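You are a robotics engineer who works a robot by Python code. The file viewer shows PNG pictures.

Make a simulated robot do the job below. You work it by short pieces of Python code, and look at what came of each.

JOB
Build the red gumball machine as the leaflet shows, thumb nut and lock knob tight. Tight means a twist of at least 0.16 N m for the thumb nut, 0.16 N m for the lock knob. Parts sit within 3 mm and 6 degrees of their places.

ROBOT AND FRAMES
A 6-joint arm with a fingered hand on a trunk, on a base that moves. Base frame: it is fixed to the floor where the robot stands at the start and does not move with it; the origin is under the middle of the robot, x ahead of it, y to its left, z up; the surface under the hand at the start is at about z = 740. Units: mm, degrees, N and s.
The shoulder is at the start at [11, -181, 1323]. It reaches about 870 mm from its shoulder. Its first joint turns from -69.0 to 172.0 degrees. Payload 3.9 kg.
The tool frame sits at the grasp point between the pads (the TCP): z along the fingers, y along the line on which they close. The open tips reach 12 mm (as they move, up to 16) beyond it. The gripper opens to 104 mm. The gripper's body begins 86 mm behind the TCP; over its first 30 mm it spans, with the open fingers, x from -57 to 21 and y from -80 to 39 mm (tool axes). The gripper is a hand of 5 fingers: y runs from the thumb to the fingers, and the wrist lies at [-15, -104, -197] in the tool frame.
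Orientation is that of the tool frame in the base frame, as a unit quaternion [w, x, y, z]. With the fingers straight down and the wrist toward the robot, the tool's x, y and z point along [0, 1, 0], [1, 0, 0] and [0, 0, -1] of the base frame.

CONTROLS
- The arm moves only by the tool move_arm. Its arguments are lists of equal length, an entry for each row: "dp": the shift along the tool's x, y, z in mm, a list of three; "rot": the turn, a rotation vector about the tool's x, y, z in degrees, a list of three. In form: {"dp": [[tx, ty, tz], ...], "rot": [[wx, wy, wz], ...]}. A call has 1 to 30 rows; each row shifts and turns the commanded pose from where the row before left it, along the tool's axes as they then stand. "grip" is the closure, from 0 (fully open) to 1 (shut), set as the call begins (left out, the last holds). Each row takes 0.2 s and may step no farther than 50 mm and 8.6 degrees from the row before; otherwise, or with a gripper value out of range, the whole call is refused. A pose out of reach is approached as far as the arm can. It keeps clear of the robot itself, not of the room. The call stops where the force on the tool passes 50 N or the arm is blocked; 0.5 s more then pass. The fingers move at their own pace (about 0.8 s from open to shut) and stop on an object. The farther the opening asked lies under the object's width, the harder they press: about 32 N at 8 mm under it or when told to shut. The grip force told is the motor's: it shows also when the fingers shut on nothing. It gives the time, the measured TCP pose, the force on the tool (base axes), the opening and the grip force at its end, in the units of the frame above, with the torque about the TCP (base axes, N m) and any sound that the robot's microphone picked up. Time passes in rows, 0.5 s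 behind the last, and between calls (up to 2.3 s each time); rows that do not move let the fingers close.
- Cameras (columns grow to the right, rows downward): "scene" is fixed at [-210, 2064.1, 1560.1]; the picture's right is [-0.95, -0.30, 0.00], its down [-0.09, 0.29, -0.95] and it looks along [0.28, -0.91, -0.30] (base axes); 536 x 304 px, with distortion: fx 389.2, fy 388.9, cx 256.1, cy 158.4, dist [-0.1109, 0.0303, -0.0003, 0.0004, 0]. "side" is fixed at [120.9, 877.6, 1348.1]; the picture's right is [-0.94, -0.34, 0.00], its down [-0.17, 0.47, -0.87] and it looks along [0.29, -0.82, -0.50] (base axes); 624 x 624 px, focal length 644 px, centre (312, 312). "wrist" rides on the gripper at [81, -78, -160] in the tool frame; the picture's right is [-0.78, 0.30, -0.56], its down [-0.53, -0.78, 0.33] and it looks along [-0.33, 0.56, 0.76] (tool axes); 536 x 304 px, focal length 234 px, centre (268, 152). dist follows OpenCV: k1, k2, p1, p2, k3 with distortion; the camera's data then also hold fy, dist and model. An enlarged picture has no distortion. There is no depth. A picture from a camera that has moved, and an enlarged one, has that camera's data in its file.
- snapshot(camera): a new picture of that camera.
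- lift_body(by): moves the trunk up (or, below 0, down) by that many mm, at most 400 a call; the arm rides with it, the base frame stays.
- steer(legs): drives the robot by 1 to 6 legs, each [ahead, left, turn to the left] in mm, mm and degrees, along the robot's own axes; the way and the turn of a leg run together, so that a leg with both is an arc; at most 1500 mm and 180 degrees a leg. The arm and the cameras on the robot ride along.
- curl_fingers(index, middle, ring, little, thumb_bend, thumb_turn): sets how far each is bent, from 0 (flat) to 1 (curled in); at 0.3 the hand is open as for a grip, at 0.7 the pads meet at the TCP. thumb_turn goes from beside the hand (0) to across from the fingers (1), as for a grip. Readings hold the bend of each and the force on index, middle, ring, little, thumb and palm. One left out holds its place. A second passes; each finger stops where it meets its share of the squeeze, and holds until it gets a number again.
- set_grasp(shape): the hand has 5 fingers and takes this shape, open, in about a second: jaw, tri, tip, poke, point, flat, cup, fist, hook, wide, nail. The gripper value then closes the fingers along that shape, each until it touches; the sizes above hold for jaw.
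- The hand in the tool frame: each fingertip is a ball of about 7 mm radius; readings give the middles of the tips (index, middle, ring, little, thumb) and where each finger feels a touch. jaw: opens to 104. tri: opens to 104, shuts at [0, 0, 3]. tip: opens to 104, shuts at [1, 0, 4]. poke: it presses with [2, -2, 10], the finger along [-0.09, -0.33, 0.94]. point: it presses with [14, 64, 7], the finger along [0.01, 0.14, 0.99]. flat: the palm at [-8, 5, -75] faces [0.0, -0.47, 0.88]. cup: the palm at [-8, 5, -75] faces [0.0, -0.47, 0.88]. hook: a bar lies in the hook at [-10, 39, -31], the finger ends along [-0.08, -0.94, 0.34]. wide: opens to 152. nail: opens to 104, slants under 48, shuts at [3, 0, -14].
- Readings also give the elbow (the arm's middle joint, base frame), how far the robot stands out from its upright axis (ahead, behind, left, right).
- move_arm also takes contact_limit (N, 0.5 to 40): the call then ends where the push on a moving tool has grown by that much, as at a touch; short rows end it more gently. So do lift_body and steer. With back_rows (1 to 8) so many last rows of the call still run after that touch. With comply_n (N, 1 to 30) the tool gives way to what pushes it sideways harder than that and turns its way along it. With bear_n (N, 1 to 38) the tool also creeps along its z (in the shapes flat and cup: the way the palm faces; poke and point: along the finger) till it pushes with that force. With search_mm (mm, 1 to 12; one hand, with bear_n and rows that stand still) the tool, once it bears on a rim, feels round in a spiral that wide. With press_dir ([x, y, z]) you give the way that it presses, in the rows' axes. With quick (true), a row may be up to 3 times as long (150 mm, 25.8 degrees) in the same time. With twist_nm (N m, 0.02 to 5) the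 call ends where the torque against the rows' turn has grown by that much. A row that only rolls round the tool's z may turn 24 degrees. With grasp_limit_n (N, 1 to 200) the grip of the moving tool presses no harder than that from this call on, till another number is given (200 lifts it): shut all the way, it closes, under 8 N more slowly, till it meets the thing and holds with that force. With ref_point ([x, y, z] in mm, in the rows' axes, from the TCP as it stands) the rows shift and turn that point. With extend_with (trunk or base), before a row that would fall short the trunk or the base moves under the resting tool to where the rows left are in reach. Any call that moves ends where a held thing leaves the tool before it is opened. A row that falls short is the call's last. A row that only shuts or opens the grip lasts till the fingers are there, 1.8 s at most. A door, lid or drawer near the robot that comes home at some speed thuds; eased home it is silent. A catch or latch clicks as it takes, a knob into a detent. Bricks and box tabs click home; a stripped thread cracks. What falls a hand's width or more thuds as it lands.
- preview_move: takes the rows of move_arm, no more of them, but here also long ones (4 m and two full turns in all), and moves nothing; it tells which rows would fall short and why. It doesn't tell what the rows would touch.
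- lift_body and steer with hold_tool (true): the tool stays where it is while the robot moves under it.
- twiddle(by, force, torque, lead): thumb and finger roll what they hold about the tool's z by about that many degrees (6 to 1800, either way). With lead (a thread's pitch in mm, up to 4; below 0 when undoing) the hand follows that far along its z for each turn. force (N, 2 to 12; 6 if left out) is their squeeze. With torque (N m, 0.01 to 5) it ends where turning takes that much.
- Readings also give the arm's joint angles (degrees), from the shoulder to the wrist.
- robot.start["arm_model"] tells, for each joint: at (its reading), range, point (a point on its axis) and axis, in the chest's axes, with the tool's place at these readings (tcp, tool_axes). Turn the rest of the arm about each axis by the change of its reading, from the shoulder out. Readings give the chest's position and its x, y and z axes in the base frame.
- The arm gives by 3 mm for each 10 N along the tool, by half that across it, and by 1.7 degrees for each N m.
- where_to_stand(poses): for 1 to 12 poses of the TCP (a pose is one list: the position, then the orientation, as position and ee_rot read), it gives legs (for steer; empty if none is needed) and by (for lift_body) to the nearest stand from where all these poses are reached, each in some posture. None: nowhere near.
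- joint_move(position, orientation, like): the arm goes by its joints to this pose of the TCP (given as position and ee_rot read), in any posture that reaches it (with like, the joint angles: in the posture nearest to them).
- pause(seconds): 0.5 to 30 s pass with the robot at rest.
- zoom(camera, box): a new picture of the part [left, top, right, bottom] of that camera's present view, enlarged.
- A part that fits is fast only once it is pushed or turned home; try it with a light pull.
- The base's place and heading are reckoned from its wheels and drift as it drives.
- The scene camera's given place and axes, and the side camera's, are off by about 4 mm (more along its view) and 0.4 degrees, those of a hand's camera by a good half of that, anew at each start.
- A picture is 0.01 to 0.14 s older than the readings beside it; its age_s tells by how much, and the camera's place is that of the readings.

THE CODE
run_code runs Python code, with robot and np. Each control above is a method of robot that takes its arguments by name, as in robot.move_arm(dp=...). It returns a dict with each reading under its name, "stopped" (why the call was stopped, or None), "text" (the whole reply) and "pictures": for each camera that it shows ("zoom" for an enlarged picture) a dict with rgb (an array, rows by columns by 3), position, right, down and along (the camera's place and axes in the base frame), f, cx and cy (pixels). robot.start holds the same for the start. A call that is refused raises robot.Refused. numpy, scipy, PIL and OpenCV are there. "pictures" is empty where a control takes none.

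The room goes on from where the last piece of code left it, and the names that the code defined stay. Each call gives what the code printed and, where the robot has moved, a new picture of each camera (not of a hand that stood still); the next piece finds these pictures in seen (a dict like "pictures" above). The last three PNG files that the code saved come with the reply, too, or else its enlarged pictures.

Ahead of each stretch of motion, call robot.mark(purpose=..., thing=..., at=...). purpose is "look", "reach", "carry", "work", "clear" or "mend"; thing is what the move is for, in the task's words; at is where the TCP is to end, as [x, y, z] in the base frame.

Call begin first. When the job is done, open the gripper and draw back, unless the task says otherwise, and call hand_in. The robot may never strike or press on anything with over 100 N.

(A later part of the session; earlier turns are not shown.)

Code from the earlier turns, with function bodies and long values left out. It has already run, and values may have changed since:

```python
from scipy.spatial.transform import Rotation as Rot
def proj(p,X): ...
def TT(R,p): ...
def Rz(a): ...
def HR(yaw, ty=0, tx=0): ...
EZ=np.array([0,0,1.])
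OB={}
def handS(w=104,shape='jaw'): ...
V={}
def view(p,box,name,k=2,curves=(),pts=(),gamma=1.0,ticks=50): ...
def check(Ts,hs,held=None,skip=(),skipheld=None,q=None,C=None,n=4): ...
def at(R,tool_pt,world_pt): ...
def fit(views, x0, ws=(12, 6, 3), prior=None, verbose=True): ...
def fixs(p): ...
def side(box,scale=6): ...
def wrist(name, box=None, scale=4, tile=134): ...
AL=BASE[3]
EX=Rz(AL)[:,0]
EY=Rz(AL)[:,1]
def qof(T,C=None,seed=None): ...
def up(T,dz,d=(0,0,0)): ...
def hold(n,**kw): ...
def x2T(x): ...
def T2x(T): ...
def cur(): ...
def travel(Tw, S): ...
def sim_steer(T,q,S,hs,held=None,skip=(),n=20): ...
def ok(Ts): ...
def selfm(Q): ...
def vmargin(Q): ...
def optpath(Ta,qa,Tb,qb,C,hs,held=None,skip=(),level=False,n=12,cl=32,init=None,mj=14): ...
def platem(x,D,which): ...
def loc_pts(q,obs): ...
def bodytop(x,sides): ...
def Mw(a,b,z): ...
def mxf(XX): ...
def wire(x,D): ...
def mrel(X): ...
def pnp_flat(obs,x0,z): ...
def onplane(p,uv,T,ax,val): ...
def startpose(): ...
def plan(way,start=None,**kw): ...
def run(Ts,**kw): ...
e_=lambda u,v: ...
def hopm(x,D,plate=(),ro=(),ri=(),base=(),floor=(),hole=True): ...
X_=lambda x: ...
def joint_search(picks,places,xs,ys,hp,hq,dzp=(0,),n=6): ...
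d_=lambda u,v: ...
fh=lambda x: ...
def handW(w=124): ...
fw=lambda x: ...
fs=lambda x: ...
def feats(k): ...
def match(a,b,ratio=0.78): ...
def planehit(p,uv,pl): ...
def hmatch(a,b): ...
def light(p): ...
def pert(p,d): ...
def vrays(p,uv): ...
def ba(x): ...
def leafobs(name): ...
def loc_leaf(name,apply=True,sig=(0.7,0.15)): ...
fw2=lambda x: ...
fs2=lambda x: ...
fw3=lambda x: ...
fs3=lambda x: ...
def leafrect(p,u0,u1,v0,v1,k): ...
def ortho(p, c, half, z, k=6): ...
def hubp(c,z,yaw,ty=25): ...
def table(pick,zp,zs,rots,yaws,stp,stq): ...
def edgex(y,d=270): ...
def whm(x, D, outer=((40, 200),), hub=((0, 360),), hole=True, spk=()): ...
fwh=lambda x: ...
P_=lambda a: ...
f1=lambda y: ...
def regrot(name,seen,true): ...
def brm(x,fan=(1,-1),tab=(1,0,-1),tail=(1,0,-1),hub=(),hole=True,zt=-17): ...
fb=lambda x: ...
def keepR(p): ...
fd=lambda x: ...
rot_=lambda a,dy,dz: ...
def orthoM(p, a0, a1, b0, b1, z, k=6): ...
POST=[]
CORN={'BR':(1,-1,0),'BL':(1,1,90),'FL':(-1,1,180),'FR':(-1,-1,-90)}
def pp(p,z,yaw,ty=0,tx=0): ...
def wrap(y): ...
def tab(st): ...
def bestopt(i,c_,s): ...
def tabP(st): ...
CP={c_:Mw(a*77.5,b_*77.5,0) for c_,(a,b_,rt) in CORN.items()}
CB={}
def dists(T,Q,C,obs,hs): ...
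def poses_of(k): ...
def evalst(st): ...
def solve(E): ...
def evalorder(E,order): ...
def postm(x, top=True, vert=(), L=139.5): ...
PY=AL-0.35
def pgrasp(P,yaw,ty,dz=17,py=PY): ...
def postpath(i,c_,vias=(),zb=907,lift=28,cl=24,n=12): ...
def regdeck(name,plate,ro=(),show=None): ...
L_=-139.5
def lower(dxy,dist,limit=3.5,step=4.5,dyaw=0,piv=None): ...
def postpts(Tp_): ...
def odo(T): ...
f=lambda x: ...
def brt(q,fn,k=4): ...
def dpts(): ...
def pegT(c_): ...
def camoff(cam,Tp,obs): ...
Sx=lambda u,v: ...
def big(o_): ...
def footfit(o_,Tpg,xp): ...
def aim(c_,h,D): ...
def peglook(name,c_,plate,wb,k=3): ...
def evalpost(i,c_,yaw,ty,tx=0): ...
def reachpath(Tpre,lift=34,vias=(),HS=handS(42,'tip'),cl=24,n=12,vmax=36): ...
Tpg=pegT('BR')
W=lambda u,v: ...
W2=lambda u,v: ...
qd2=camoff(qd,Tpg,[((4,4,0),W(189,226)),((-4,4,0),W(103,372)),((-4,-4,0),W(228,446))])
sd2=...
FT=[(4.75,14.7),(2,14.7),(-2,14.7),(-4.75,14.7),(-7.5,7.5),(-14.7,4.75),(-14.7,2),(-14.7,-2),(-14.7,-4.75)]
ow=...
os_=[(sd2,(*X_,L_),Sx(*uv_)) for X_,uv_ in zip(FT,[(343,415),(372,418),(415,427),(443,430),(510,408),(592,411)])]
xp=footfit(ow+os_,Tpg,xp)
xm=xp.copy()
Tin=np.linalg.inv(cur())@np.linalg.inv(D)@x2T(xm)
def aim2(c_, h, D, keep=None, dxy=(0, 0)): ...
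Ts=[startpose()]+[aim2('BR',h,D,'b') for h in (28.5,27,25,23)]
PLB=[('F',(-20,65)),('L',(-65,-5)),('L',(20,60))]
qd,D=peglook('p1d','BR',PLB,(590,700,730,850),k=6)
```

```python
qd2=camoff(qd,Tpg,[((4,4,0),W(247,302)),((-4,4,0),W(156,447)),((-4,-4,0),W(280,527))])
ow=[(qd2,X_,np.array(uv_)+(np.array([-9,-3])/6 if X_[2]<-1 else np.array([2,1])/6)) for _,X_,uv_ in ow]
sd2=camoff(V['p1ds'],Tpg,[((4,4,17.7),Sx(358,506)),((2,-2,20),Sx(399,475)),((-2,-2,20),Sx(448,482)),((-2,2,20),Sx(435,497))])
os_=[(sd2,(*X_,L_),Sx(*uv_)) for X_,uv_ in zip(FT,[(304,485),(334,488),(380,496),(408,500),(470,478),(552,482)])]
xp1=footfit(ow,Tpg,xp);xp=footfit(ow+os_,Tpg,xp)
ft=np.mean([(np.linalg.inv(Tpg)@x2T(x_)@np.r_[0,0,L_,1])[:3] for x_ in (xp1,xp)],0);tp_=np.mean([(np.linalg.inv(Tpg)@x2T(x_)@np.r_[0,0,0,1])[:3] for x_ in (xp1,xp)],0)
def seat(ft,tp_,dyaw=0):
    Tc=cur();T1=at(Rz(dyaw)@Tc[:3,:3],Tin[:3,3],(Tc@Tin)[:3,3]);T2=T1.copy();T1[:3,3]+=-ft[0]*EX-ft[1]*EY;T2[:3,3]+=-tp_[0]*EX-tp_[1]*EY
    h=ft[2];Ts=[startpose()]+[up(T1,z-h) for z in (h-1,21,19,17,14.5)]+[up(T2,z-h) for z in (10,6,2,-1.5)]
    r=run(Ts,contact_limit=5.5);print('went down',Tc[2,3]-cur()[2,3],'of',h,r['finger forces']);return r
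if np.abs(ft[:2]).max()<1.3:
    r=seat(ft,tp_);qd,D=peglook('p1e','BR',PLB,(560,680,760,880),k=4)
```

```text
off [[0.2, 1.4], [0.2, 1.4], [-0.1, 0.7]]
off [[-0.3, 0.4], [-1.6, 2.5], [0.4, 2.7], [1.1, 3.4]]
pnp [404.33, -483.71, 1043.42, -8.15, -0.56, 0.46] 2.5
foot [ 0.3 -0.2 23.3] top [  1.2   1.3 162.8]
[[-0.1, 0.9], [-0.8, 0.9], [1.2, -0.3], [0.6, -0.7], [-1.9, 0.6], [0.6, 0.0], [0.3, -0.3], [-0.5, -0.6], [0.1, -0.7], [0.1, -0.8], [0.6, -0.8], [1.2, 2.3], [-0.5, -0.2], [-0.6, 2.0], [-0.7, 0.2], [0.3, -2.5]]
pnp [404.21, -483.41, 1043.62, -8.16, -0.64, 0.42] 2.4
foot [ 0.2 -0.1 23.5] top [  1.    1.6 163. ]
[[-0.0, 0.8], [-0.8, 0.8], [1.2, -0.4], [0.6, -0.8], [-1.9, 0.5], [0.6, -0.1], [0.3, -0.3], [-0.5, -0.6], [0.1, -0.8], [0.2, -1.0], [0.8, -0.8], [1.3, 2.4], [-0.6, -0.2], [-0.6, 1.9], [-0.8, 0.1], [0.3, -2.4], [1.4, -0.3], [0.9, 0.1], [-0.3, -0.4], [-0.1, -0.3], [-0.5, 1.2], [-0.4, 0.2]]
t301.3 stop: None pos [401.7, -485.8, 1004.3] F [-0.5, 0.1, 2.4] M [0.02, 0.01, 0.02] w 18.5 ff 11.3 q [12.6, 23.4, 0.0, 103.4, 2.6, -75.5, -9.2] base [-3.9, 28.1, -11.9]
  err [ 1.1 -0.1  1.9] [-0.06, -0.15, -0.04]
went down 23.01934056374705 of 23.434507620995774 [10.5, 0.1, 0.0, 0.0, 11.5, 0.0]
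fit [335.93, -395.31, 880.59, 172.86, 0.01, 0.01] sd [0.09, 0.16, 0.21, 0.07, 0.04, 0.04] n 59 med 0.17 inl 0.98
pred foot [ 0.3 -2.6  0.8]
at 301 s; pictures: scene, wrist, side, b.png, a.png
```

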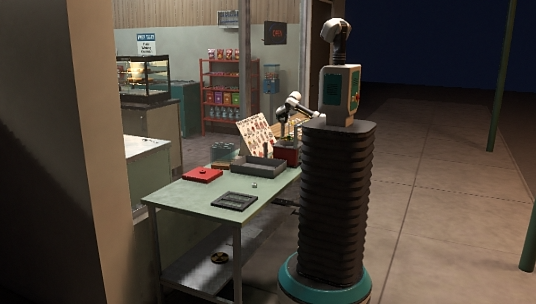

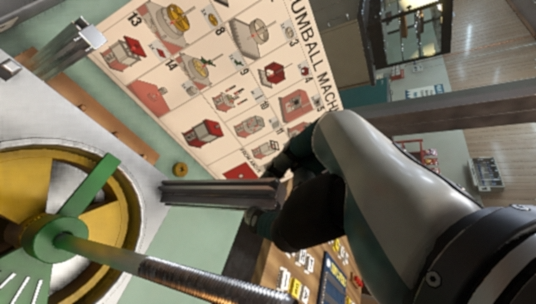

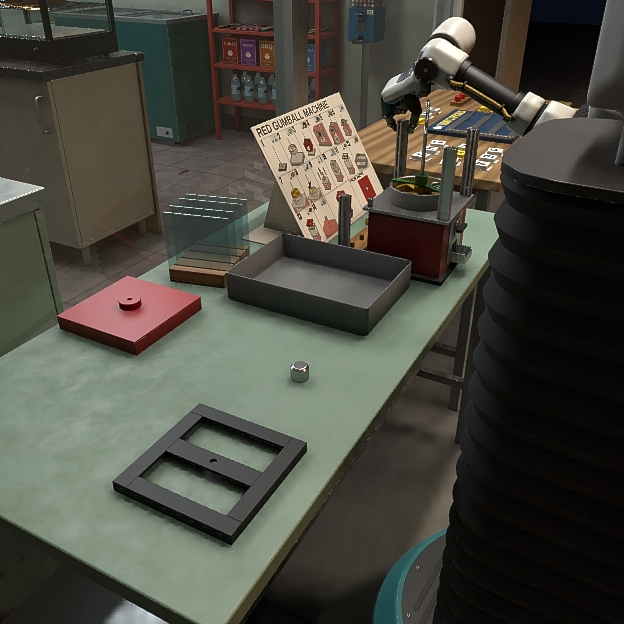

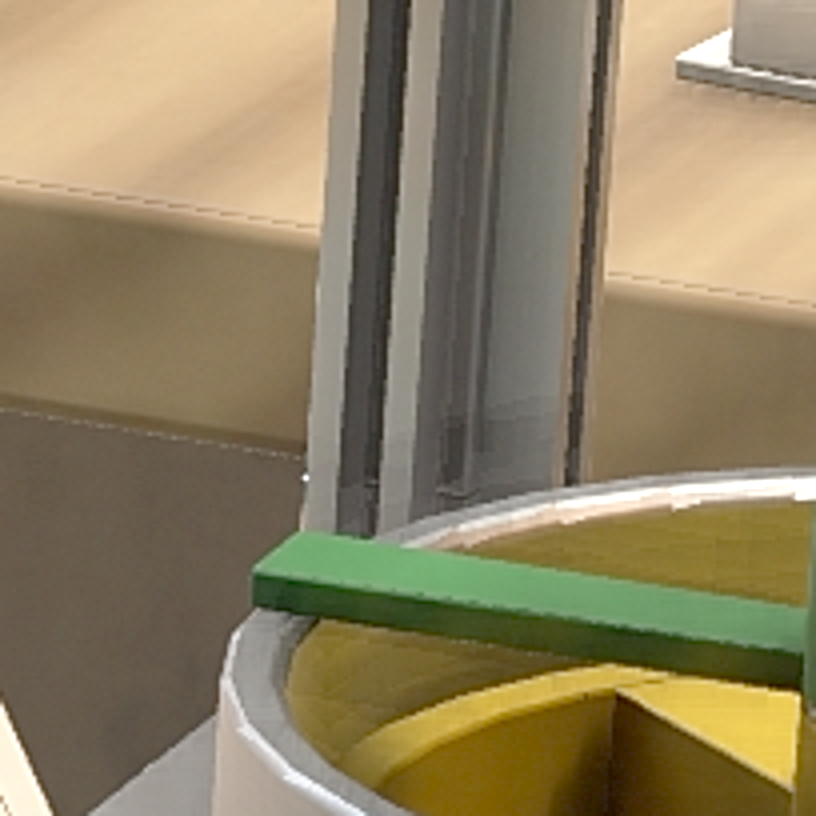

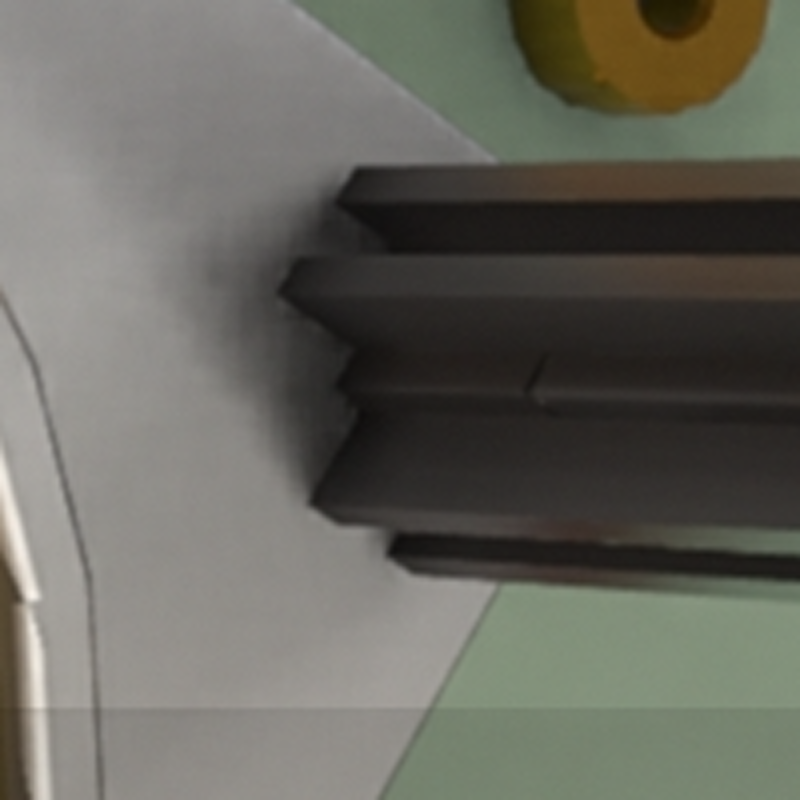

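```python
OB['pBR']=CB['BR'];HS=handS(42,'tip')
Tg=pgrasp(np.array([*POST[0][:2],891.3]),-8,-26);Tpre=up(Tg,27)
Ta,way,Ts=reachpath(Tpre,lift=36,vias=[TT(HR(-8,-26),Mw(135,0,1030))])
```

```text
rows 8 ikerr 0.0 margin 14 maxstep 7 min|q6| 60 qend [ 19.  -5.  80. -26. -60.  -7.] [(6.3, 'h:pBR', 0), (11.6, 'h:post0', 8), (21.5, 'h:rod', 0), (24.0, 'h:peg0', 8), (24.3, 'h:deck', 8), (36.6, 'h:wallB', 8)]
[40. 36. 31. 33. 30. 26. 22. 17. 14.]
[[77.0, -78.0, 1004.0], [77.0, -75.0, 1021.0], [83.0, -50.0, 1040.0], [95.0, -22.0, 1024.0], [106.0, -0.0, 999.0], [116.0, 20.0, 972.0], [126.0, 39.0, 945.0], [136.0, 59.0, 918.0], [140.0, 68.0, 904.0]]
at 301 s; pictures: none, as the robot has not moved
```

```python
robot.mark(purpose='clear',thing='corner post',at=odo(Ta))
r=hold(1,grip=0.62);print(r['finger forces'],r['fingertips'])
if max(r['finger forces'])<1.5 and r['width']>22:
    Ta=up(cur(),36);Ts=plan([Ta]+way,vmax=32,wmax=7.5)
    robot.mark(purpose='reach',thing='corner post',at=odo(Tg))
    if ok(Ts): r=run(Ts)
    q=wrist('p0a')
    x0=np.r_[POST[0][:2],891.3,PY,0,0]
    xq=fit([(q,f)],x0,ws=(10,5,3),prior=[3,3,0.1,2,0.05,0.05])
    view(q,(700,500,1400,1100),'a.png',k=1.6,pts=postm(xq)[0])
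```

```text
t302.9 stop: None pos [399.8, -486.0, 1003.1] F [0.3, -0.6, 0.4] M [0.01, 0.01, 0.03] w 40.6 ff 0.1 q [12.5, 23.4, 0.0, 103.2, 2.6, -75.5, -9.2] base [-3.9, 28.1, -11.9]
[0.0, 0.0, 0.1, 0.1, 0.0, 0.0] [[0.2, 26.8, 3.9], [-8.8, -4.4, -47.3], [-25.3, -6.7, -55.9], [-37.3, -6.8, -62.6], [-1.5, -27.8, 2.8]]
t305.8 stop: None pos [482.9, -348.4, 902.8] F [-0.1, -0.6, -0.2] M [-0.02, 0.01, 0.01] w 40.6 ff 0.0 q [18.2, -4.9, 0.0, 80.2, -26.3, -59.3, -7.5] base [-3.9, 28.1, -11.9]
  err [-1.4  1.7 -2. ] [0.05, -0.21, 0.53]
fit [485.14, -350.1, 891.31, -8.5, -0.0, -0.0] sd [0.09, 0.16, 0.08, 0.78, 0.04, 0.04] n 38 med 0.38 inl 0.87
at 306 s; pictures: scene, wrist, side, a.png
```

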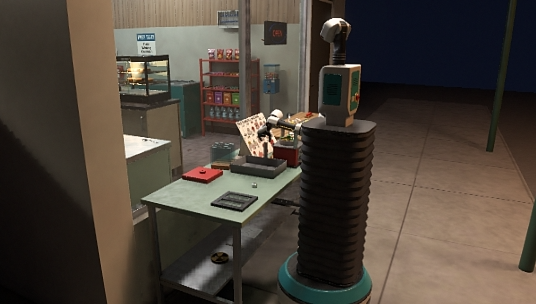

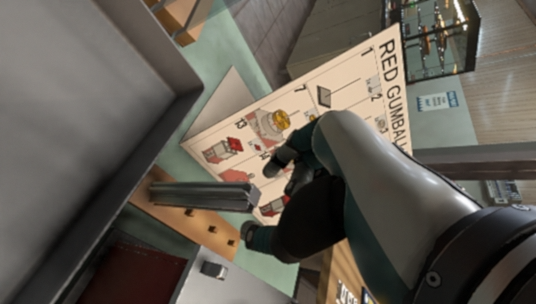

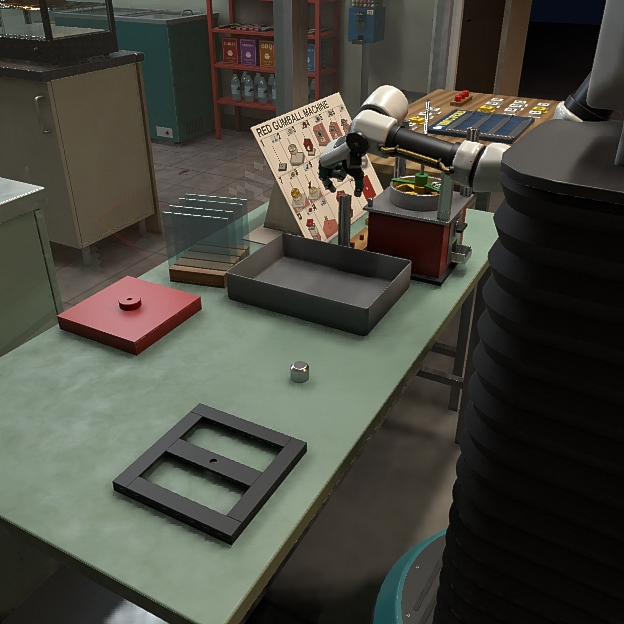

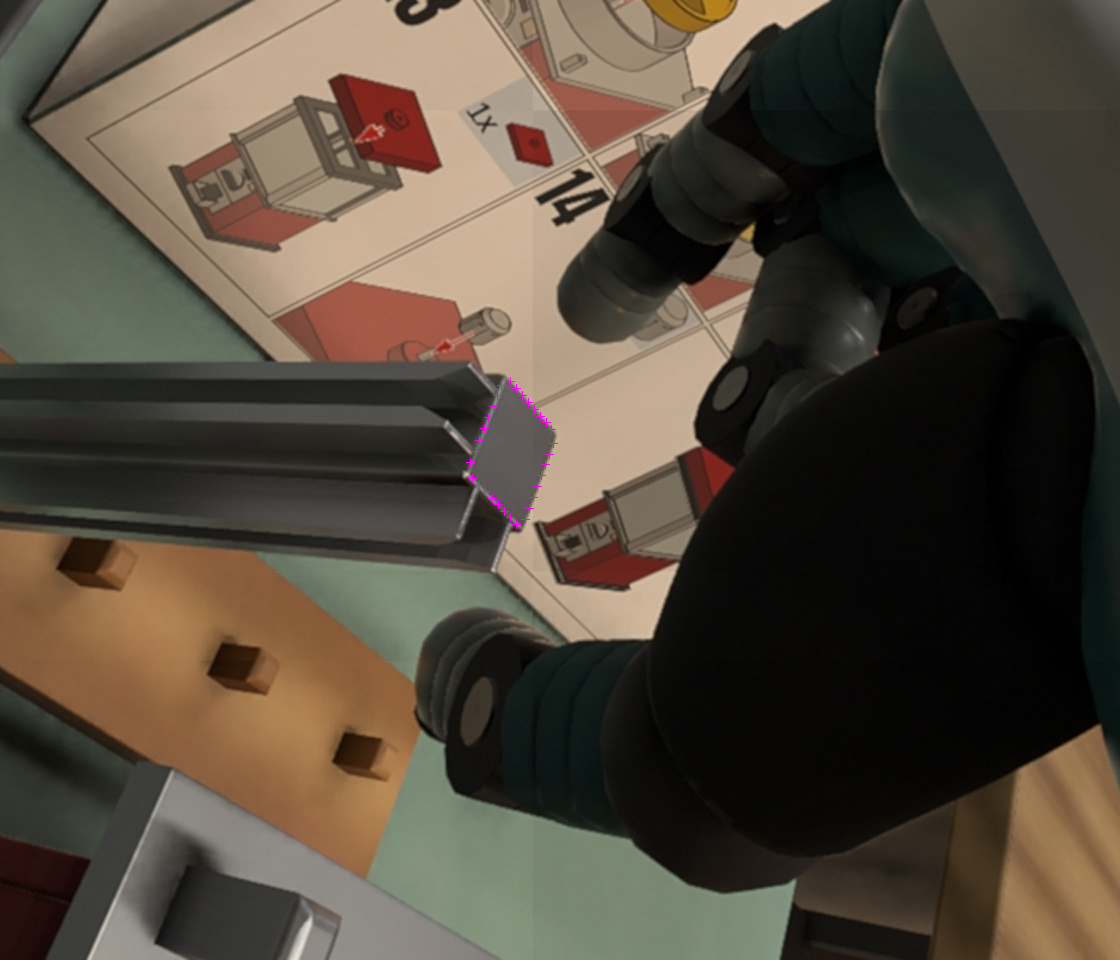

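```python
Tg=pgrasp(xq[:3],-8,-26);Tg[:3,3]-=1.5*EX
Tc=cur();print(Tg[:3,3]-Tc[:3,3])
Ts=plan([Tg],vmax=10)
r=run(Ts,contact_limit=6)
if not r['stopped']:
    r=hold(3,grip=1,grasp_limit_n=11);print(r['finger forces'],r['fingertips'],r['touch'])
    q=wrist('p0b')
    xq2=fit([(q,f)],xq,ws=(12,5,3),prior=[3,3,0.05,2,0.05,0.05]);view(q,(500,600,1300,1100),'a.png',k=1.6,pts=postm(xq2)[0])
    Tin=np.linalg.inv(cur())@x2T(xq2);print(Tin.round(2))
    HS=handS(20,'tip')
    Ta,Ts=postpath(0,'BL',[(141,75,870,25),(115,90,915,60)],zb=907)
    Tb=Ts[-1];check([Tb,up(Tb,-13),up(Tb,-27.5)],handS(42,'tip'),q=qof(Tb),n=6)
```

```text
[ -0.8  -2.7 -25. ]
t307.2 stop: None pos [481.5, -350.5, 876.2] F [0.3, 0.4, -0.3] M [0.01, 0.01, -0.01] w 40.6 ff 0.0 q [17.9, -4.3, 0.0, 75.6, -27.3, -55.0, -4.5] base [-3.9, 28.1, -11.9]
  err [-0.2 -0.5 -1.7] [0.12, -0.08, -0.01]
t309.6 stop: None pos [481.5, -350.5, 876.0] F [0.7, -0.8, 0.4] M [0.01, 0.0, -0.03] w 20.8 ff 10.6 q [17.9, -4.3, 0.0, 75.6, -27.3, -55.0, -4.5] base [-3.9, 28.1, -11.9]
[10.0, 0.1, 0.0, 0.0, 10.3, 0.0] [[-0.1, 16.7, 3.9], [-7.6, -4.4, -56.0], [-24.4, -7.1, -63.2], [-35.3, -8.7, -70.1], [0.5, -17.3, 3.3]] [[0.1, 9.9, 3.0], None, None, None, [0.2, -11.6, 3.0]]
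fit [485.05, -348.87, 891.32, -8.04, -0.01, -0.0] sd [0.09, 0.16, 0.04, 0.91, 0.04, 0.04] n 38 med 0.47 inl 0.92
[[  0.    0.9  -0.4  -6.4]
 [  1.   -0.    0.    2.9]
 [  0.   -0.4  -0.9 -14.4]
 [  0.    0.    0.    1. ]]
rows 14 ikerr 0.0 margin 15 maxstep 9 min|q6| 60 qend [ 20.  33. 106.  72. -92. -81.] [(3.5, 'p:peg0', 14), (12.3, 'p:dring', 14), (21.0, 'p:deck', 14), (21.3, 'p:holder', 0), (27.9, 'p:wallB', 14)]
[[141.0, 67.0, 780.0], [140.0, 65.0, 802.0], [139.0, 63.0, 831.0], [136.0, 62.0, 859.0], [130.0, 62.0, 886.0], [118.0, 64.0, 908.0], [99.0, 70.0, 916.0], [78.0, 78.0, 907.0]] [15. 21. 27. 34. 34. 29. 26. 23.]
rows 2 ikerr 0.0 margin 23 maxstep 2 min|q6| 90 qend [ 18.  31. 104.  70. -90. -85.] [(23.3, 'h:rod', 2), (81.1, 'a:rod', 2), (81.1, 'h:brushp', 2), (82.6, 'h:dring', 2), (85.8, 'h:dring2', 2), (88.9, 'h:pFR', 2)]
at 310 s; pictures: scene, wrist, side, a.png
```

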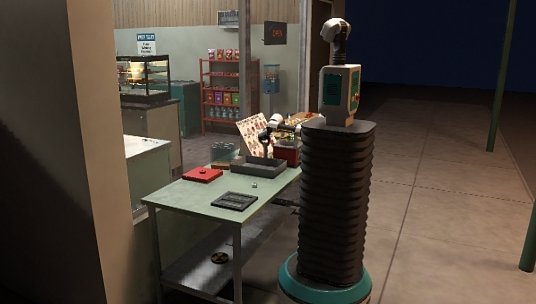

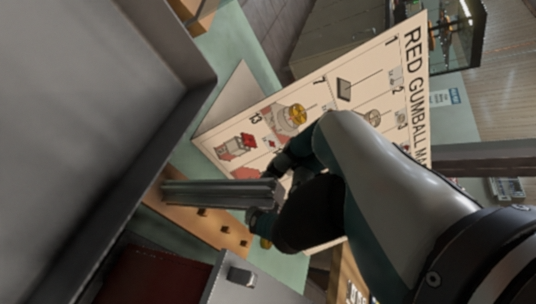

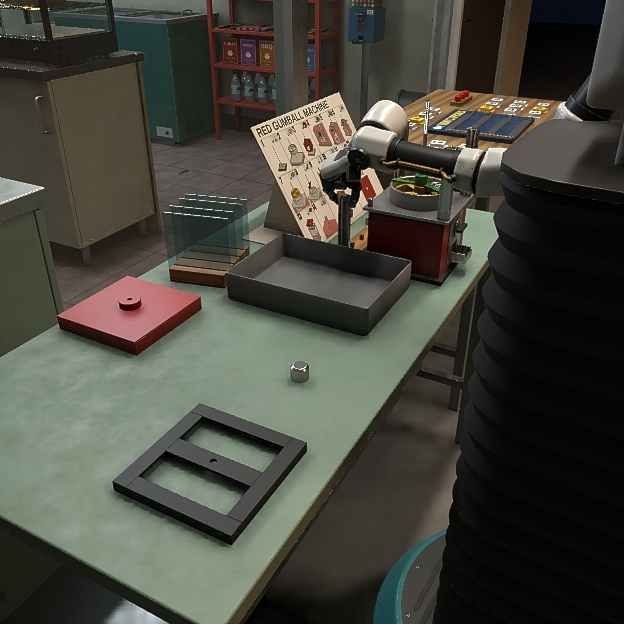

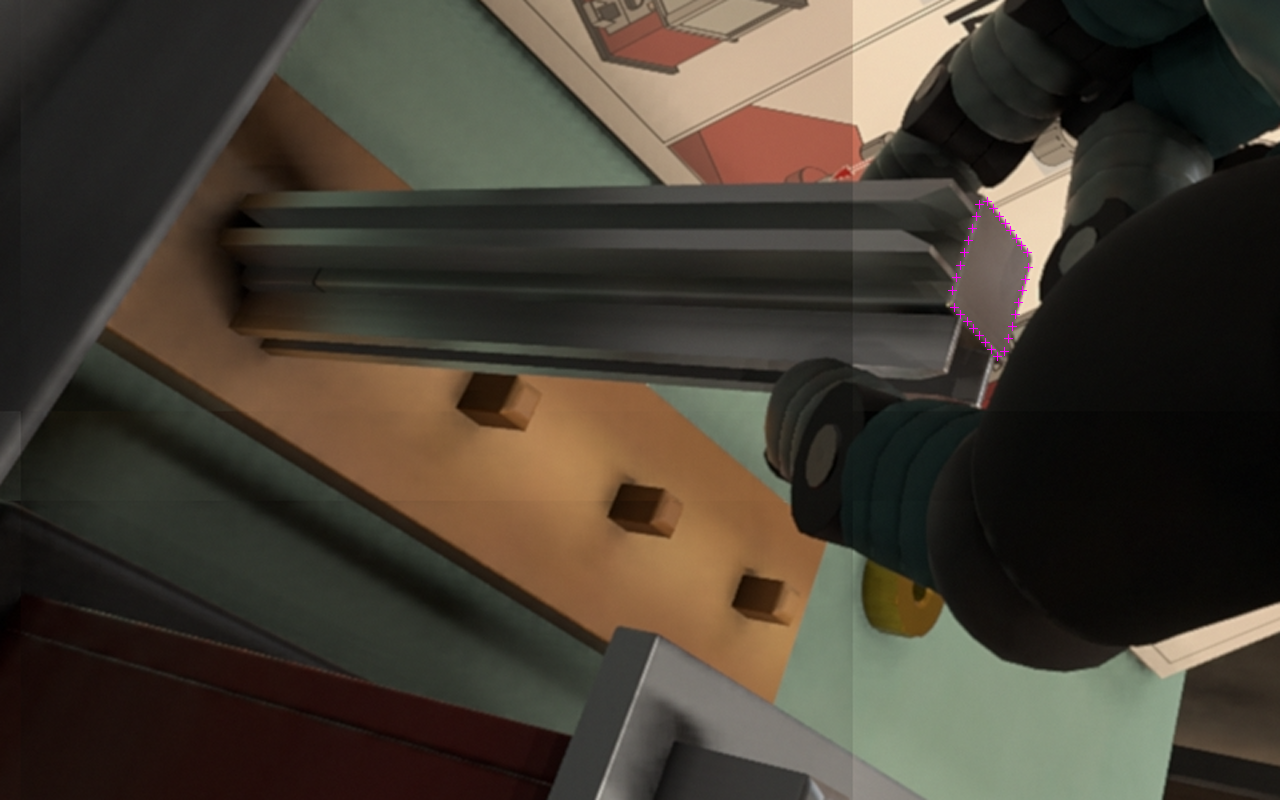

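```python
robot.mark(purpose='carry',thing='corner post',at=odo(up(Tb,-26.5)))
T0_=startpose();Tc=cur()
Tall=[T0_,up(Tc,5),up(Tc,14)]+Ts
if ok(Tall): r=run(Tall);print(r['finger forces'])
q=wrist('p0c')
c=proj(fixs(robot.snapshot(camera='side')['pictures']['side']),CP['BL']+[0,0,895]);print(c)
V['p0cs']=side([int(c[0])-17,int(c[1])-22,int(c[0])+17,int(c[1])+12]);brt(V['p0cs'],'b.png')
view(q,(0,300,1300,1216),'a.png',k=1.0,pts=np.vstack([postpts(cur()@Tin),dpts()]))
view(q,(590,700,730,850),'c.png',k=6)
```

```text
t313.4 stop: None pos [425.2, -334.5, 1032.9] F [-0.1, -1.3, -0.8] M [-0.03, -0.02, 0.02] w 19.3 ff 11.1 q [19.6, 32.4, 0.0, 106.5, 70.9, -92.4, -81.3] base [-3.9, 28.1, -11.9]
  err [ 0.5 -0.   1.5] [-0.19, -0.29, 0.18]
[9.8, 0.0, 0.0, 0.0, 10.4, 0.0]
[369.8 200.1]
at 313 s; pictures: scene, wrist, side, b.png, a.png, c.png
```

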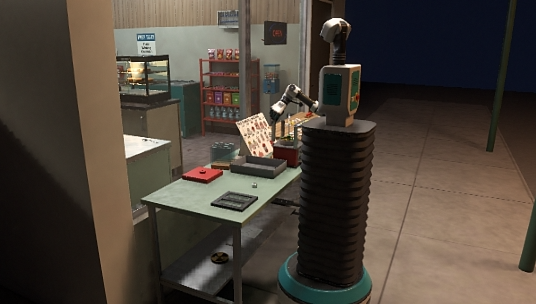

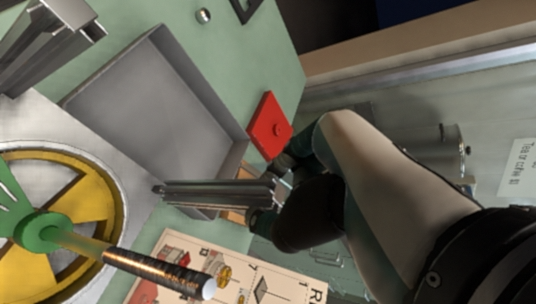

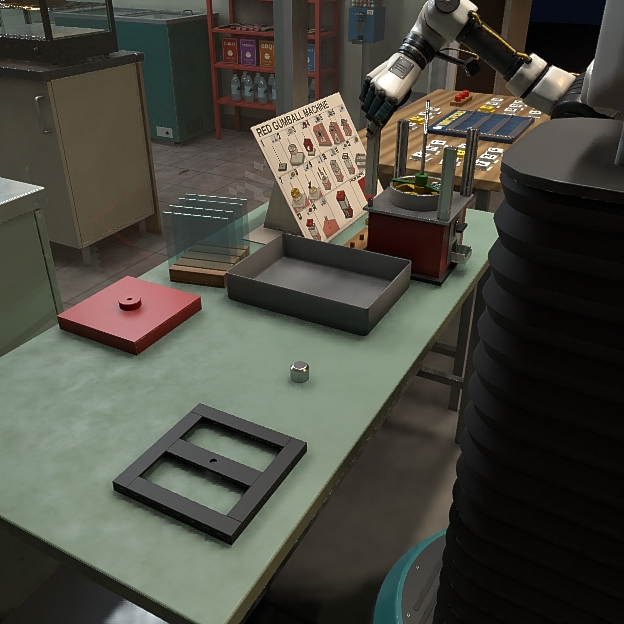

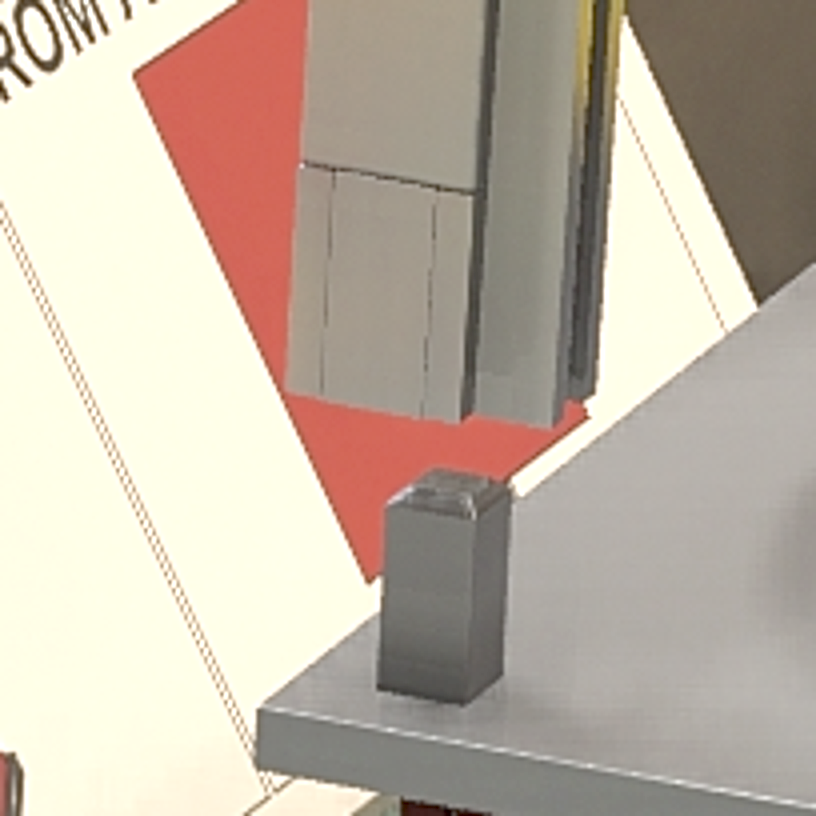

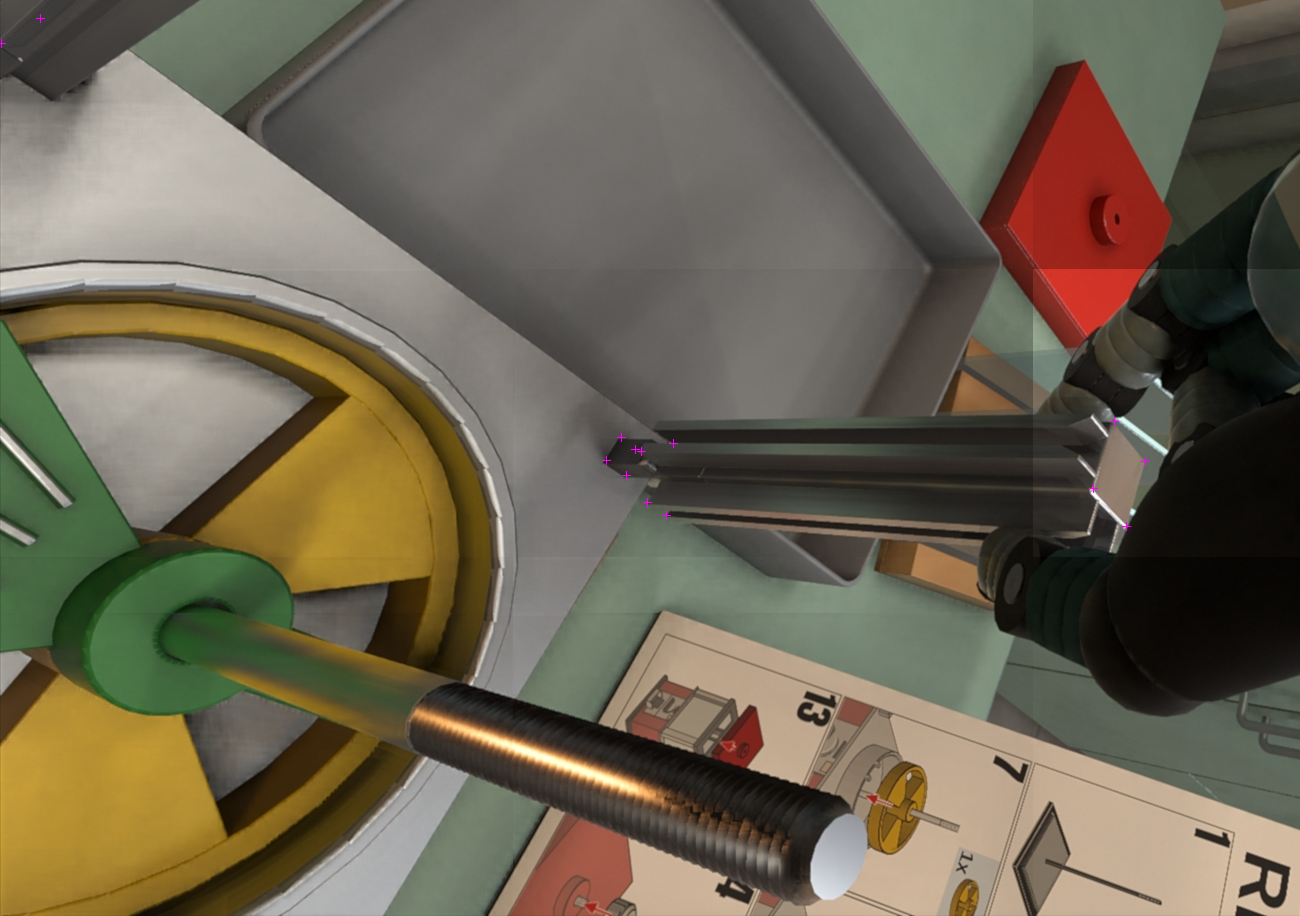

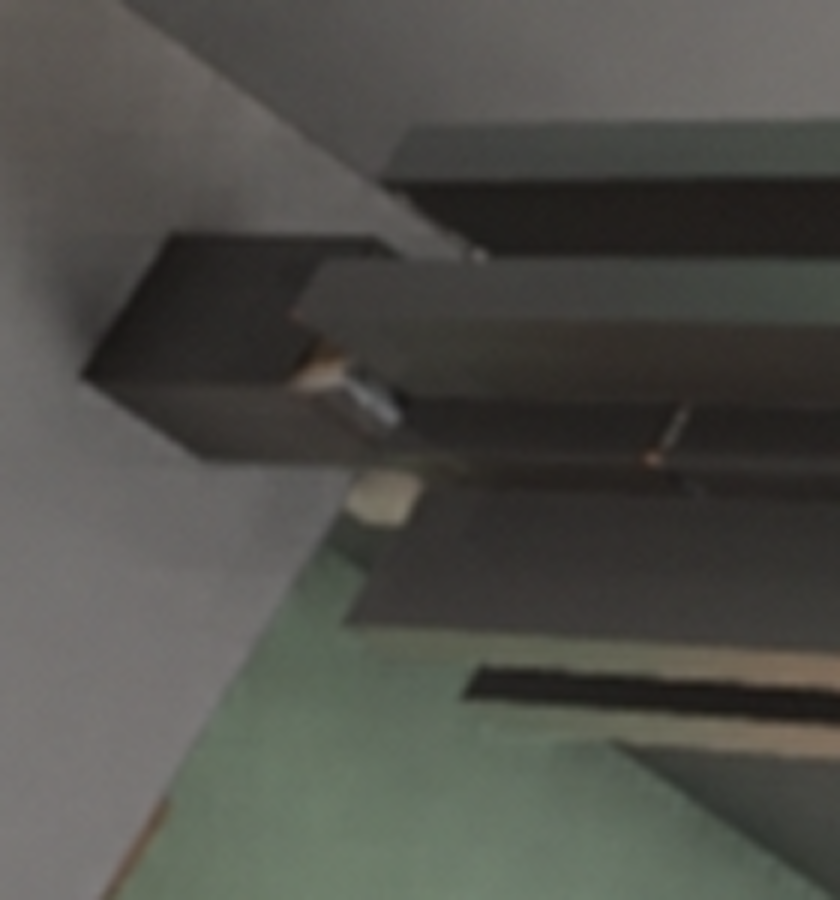

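```python
PLL=[('R',(-60,45)),('F',(-62,-10))]
qd,D=regdeck('p0c',PLL,show='b.png');view(qd,(1040,690,1180,860),'a.png',k=6)
```

```text
fit [336.35, -397.85, 880.6, 172.69, -0.0, 0.0] sd [0.15, 0.07, 0.21, 0.07, 0.04, 0.04] n 55 med 0.04 inl 1.00
at 313 s; pictures: b.png, a.png
```

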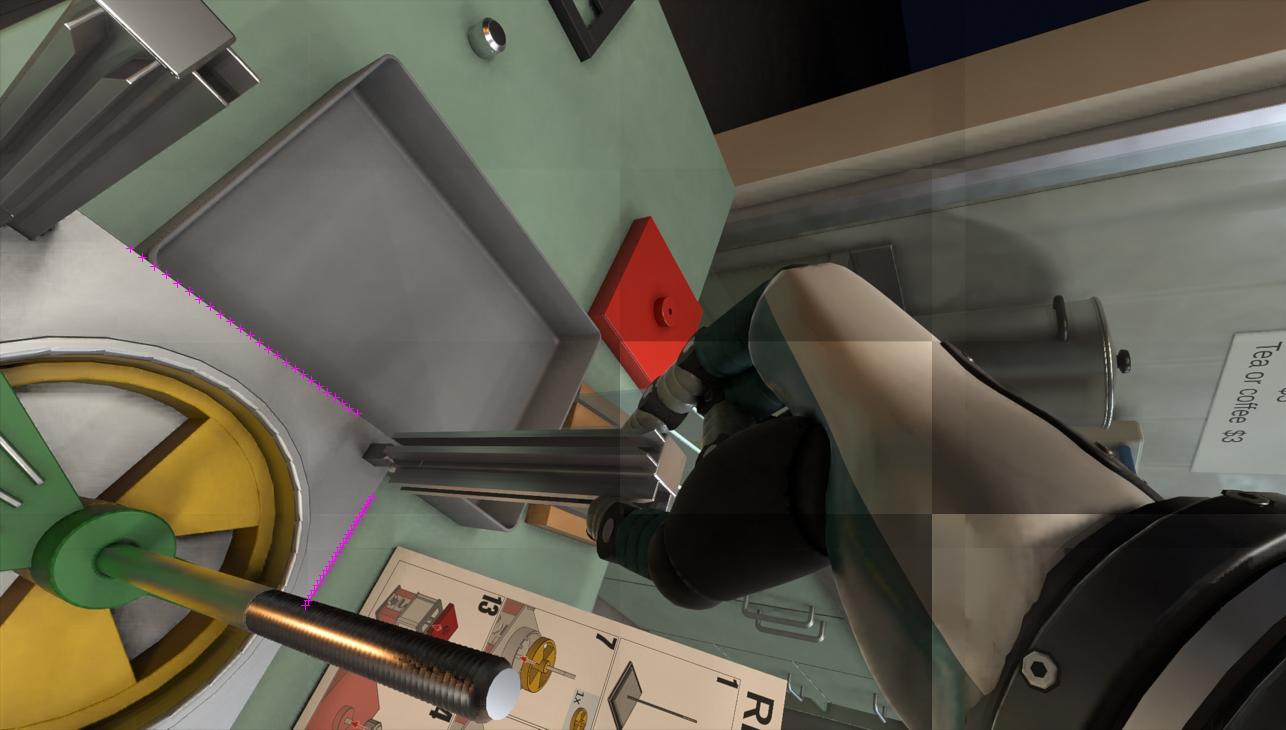

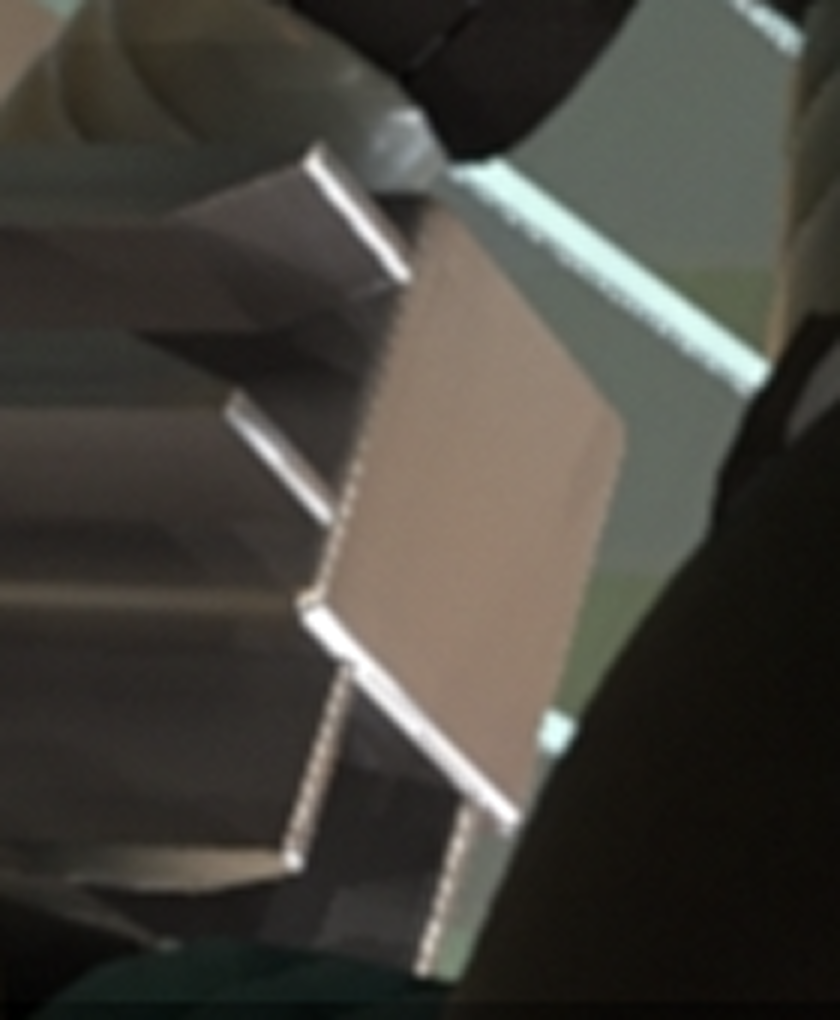

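```python
Tpg=pegT('BL')
qd2=camoff(qd,Tpg,[((-4,-4,0),W(80,376)),((-4,4,0),W(170,236)),((4,-4,0),W(205,460))])
SPG=[((4,4,0),Sx(377,690)),((-4,4,0),Sx(463,705)),((-4,-4,0),Sx(502,673))]
sd2=camoff(V['p0cs'],Tpg,SPG)
ow=[(qd2,(*X_,L_),W(*uv_)) for X_,uv_ in [((4.75,14.7),(410,124)),((2,14.7),(380,181)),((-2,14.7),(322,258)),((-4.75,14.7),(288,316)),((-14.7,4.75),(340,624)),((-14.7,-2),(460,699))]]
ow+=[(qd2,(*X_,0),W2(*uv_)) for X_,uv_ in [((7.5,7.5),(433,192)),((7.5,-7.5),(630,428)),((-7.5,-7.5),(518,826)),((-7.5,7.5),(308,604)),((4.75,14.7),(320,143)),((-4.75,14.7),(224,408)),((-14.7,4.75),(290,862))]]
os_=[(sd2,(*X_,L_),Sx(*uv_)) for X_,uv_ in [((7.5,-7.5),(285,391)),((7.5,7.5),(460,423)),((4.75,14.7),(552,429))]]
xp=T2x(D@cur()@Tin)
xp1=footfit(ow,Tpg,xp);xp=footfit(ow+os_,Tpg,xp)
```

```text
off [[-0.2, 0.2], [-0.7, 0.6], [-0.4, 0.1]]
off [[5.1, -2.5], [4.8, -2.7], [5.1, -3.3]]
pnp [424.81, -329.18, 1048.53, 82.56, -0.16, -1.01] 1.3
foot [ 2.6  0.1 28.4] top [  0.1   0.2 167.9]
[[-0.6, 1.1], [-1.0, 0.2], [0.7, 0.2], [0.8, -0.5], [0.5, -0.2], [-0.7, -0.8], [0.4, -0.9], [0.5, -0.3], [0.2, 1.3], [-0.3, 0.3], [-1.1, 0.8], [0.8, 0.2], [-0.4, -1.3]]
pnp [427.61, -328.09, 1046.63, 82.56, -0.43, -0.31] 2.5
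foot [ 3.6  0.7 26.5] top [  2.7   1.6 166. ]
[[-0.6, 1.3], [-0.9, 0.4], [0.9, 0.3], [1.1, -0.5], [0.6, -0.6], [-0.9, -1.3], [-0.1, 0.1], [-1.3, -0.1], [-0.9, 0.3], [0.0, -0.1], [-0.8, 1.8], [1.6, 0.4], [0.0, -2.5], [-0.2, -0.2], [0.3, -0.4], [-0.2, -1.6]]
at 313 s; pictures: none, as the robot has not moved
```

```python
xm=0.35*xp1+0.65*xp
Tin=np.linalg.inv(cur())@np.linalg.inv(D)@x2T(xm)
Ts=[startpose()]+[aim2('BL',h,D,'a') for h in (27,26,24.5,23)]
print([ (T[:3,3]-cur()[:3,3]).round(1) for T in Ts])
r=run(Ts,contact_limit=4)
qd,D=peglook('p0d','BL',PLL,(590,700,730,850),k=6)
view(qd,(1040,690,1180,860),'c.png',k=6)
```

```text
[array([-0.3,  0. , -0.9]), array([-3.4, -0.6, -0.2]), array([-3.4, -0.6, -1.2]), array([-3.4, -0.6, -2.7]), array([-3.4, -0.6, -4.2])]
t314.8 stop: None pos [422.0, -334.9, 1027.8] F [-0.1, 0.4, -1.1] M [0.0, 0.03, -0.03] w 19.3 ff 10.9 q [18.7, 32.8, 0.0, 106.8, 70.9, -91.4, -81.1] base [-3.9, 28.1, -11.9]
  err [-0.  -0.  -0.3] [-0.18, 0.01, 0.07]
fit [335.38, -398.27, 880.59, 172.85, -0.0, 0.0] sd [0.16, 0.07, 0.21, 0.07, 0.04, 0.04] n 55 med 0.05 inl 1.00
pred foot [ 1.1 -0.1 22.7]
at 315 s; pictures: scene, wrist, side, b.png, a.png, c.png
```

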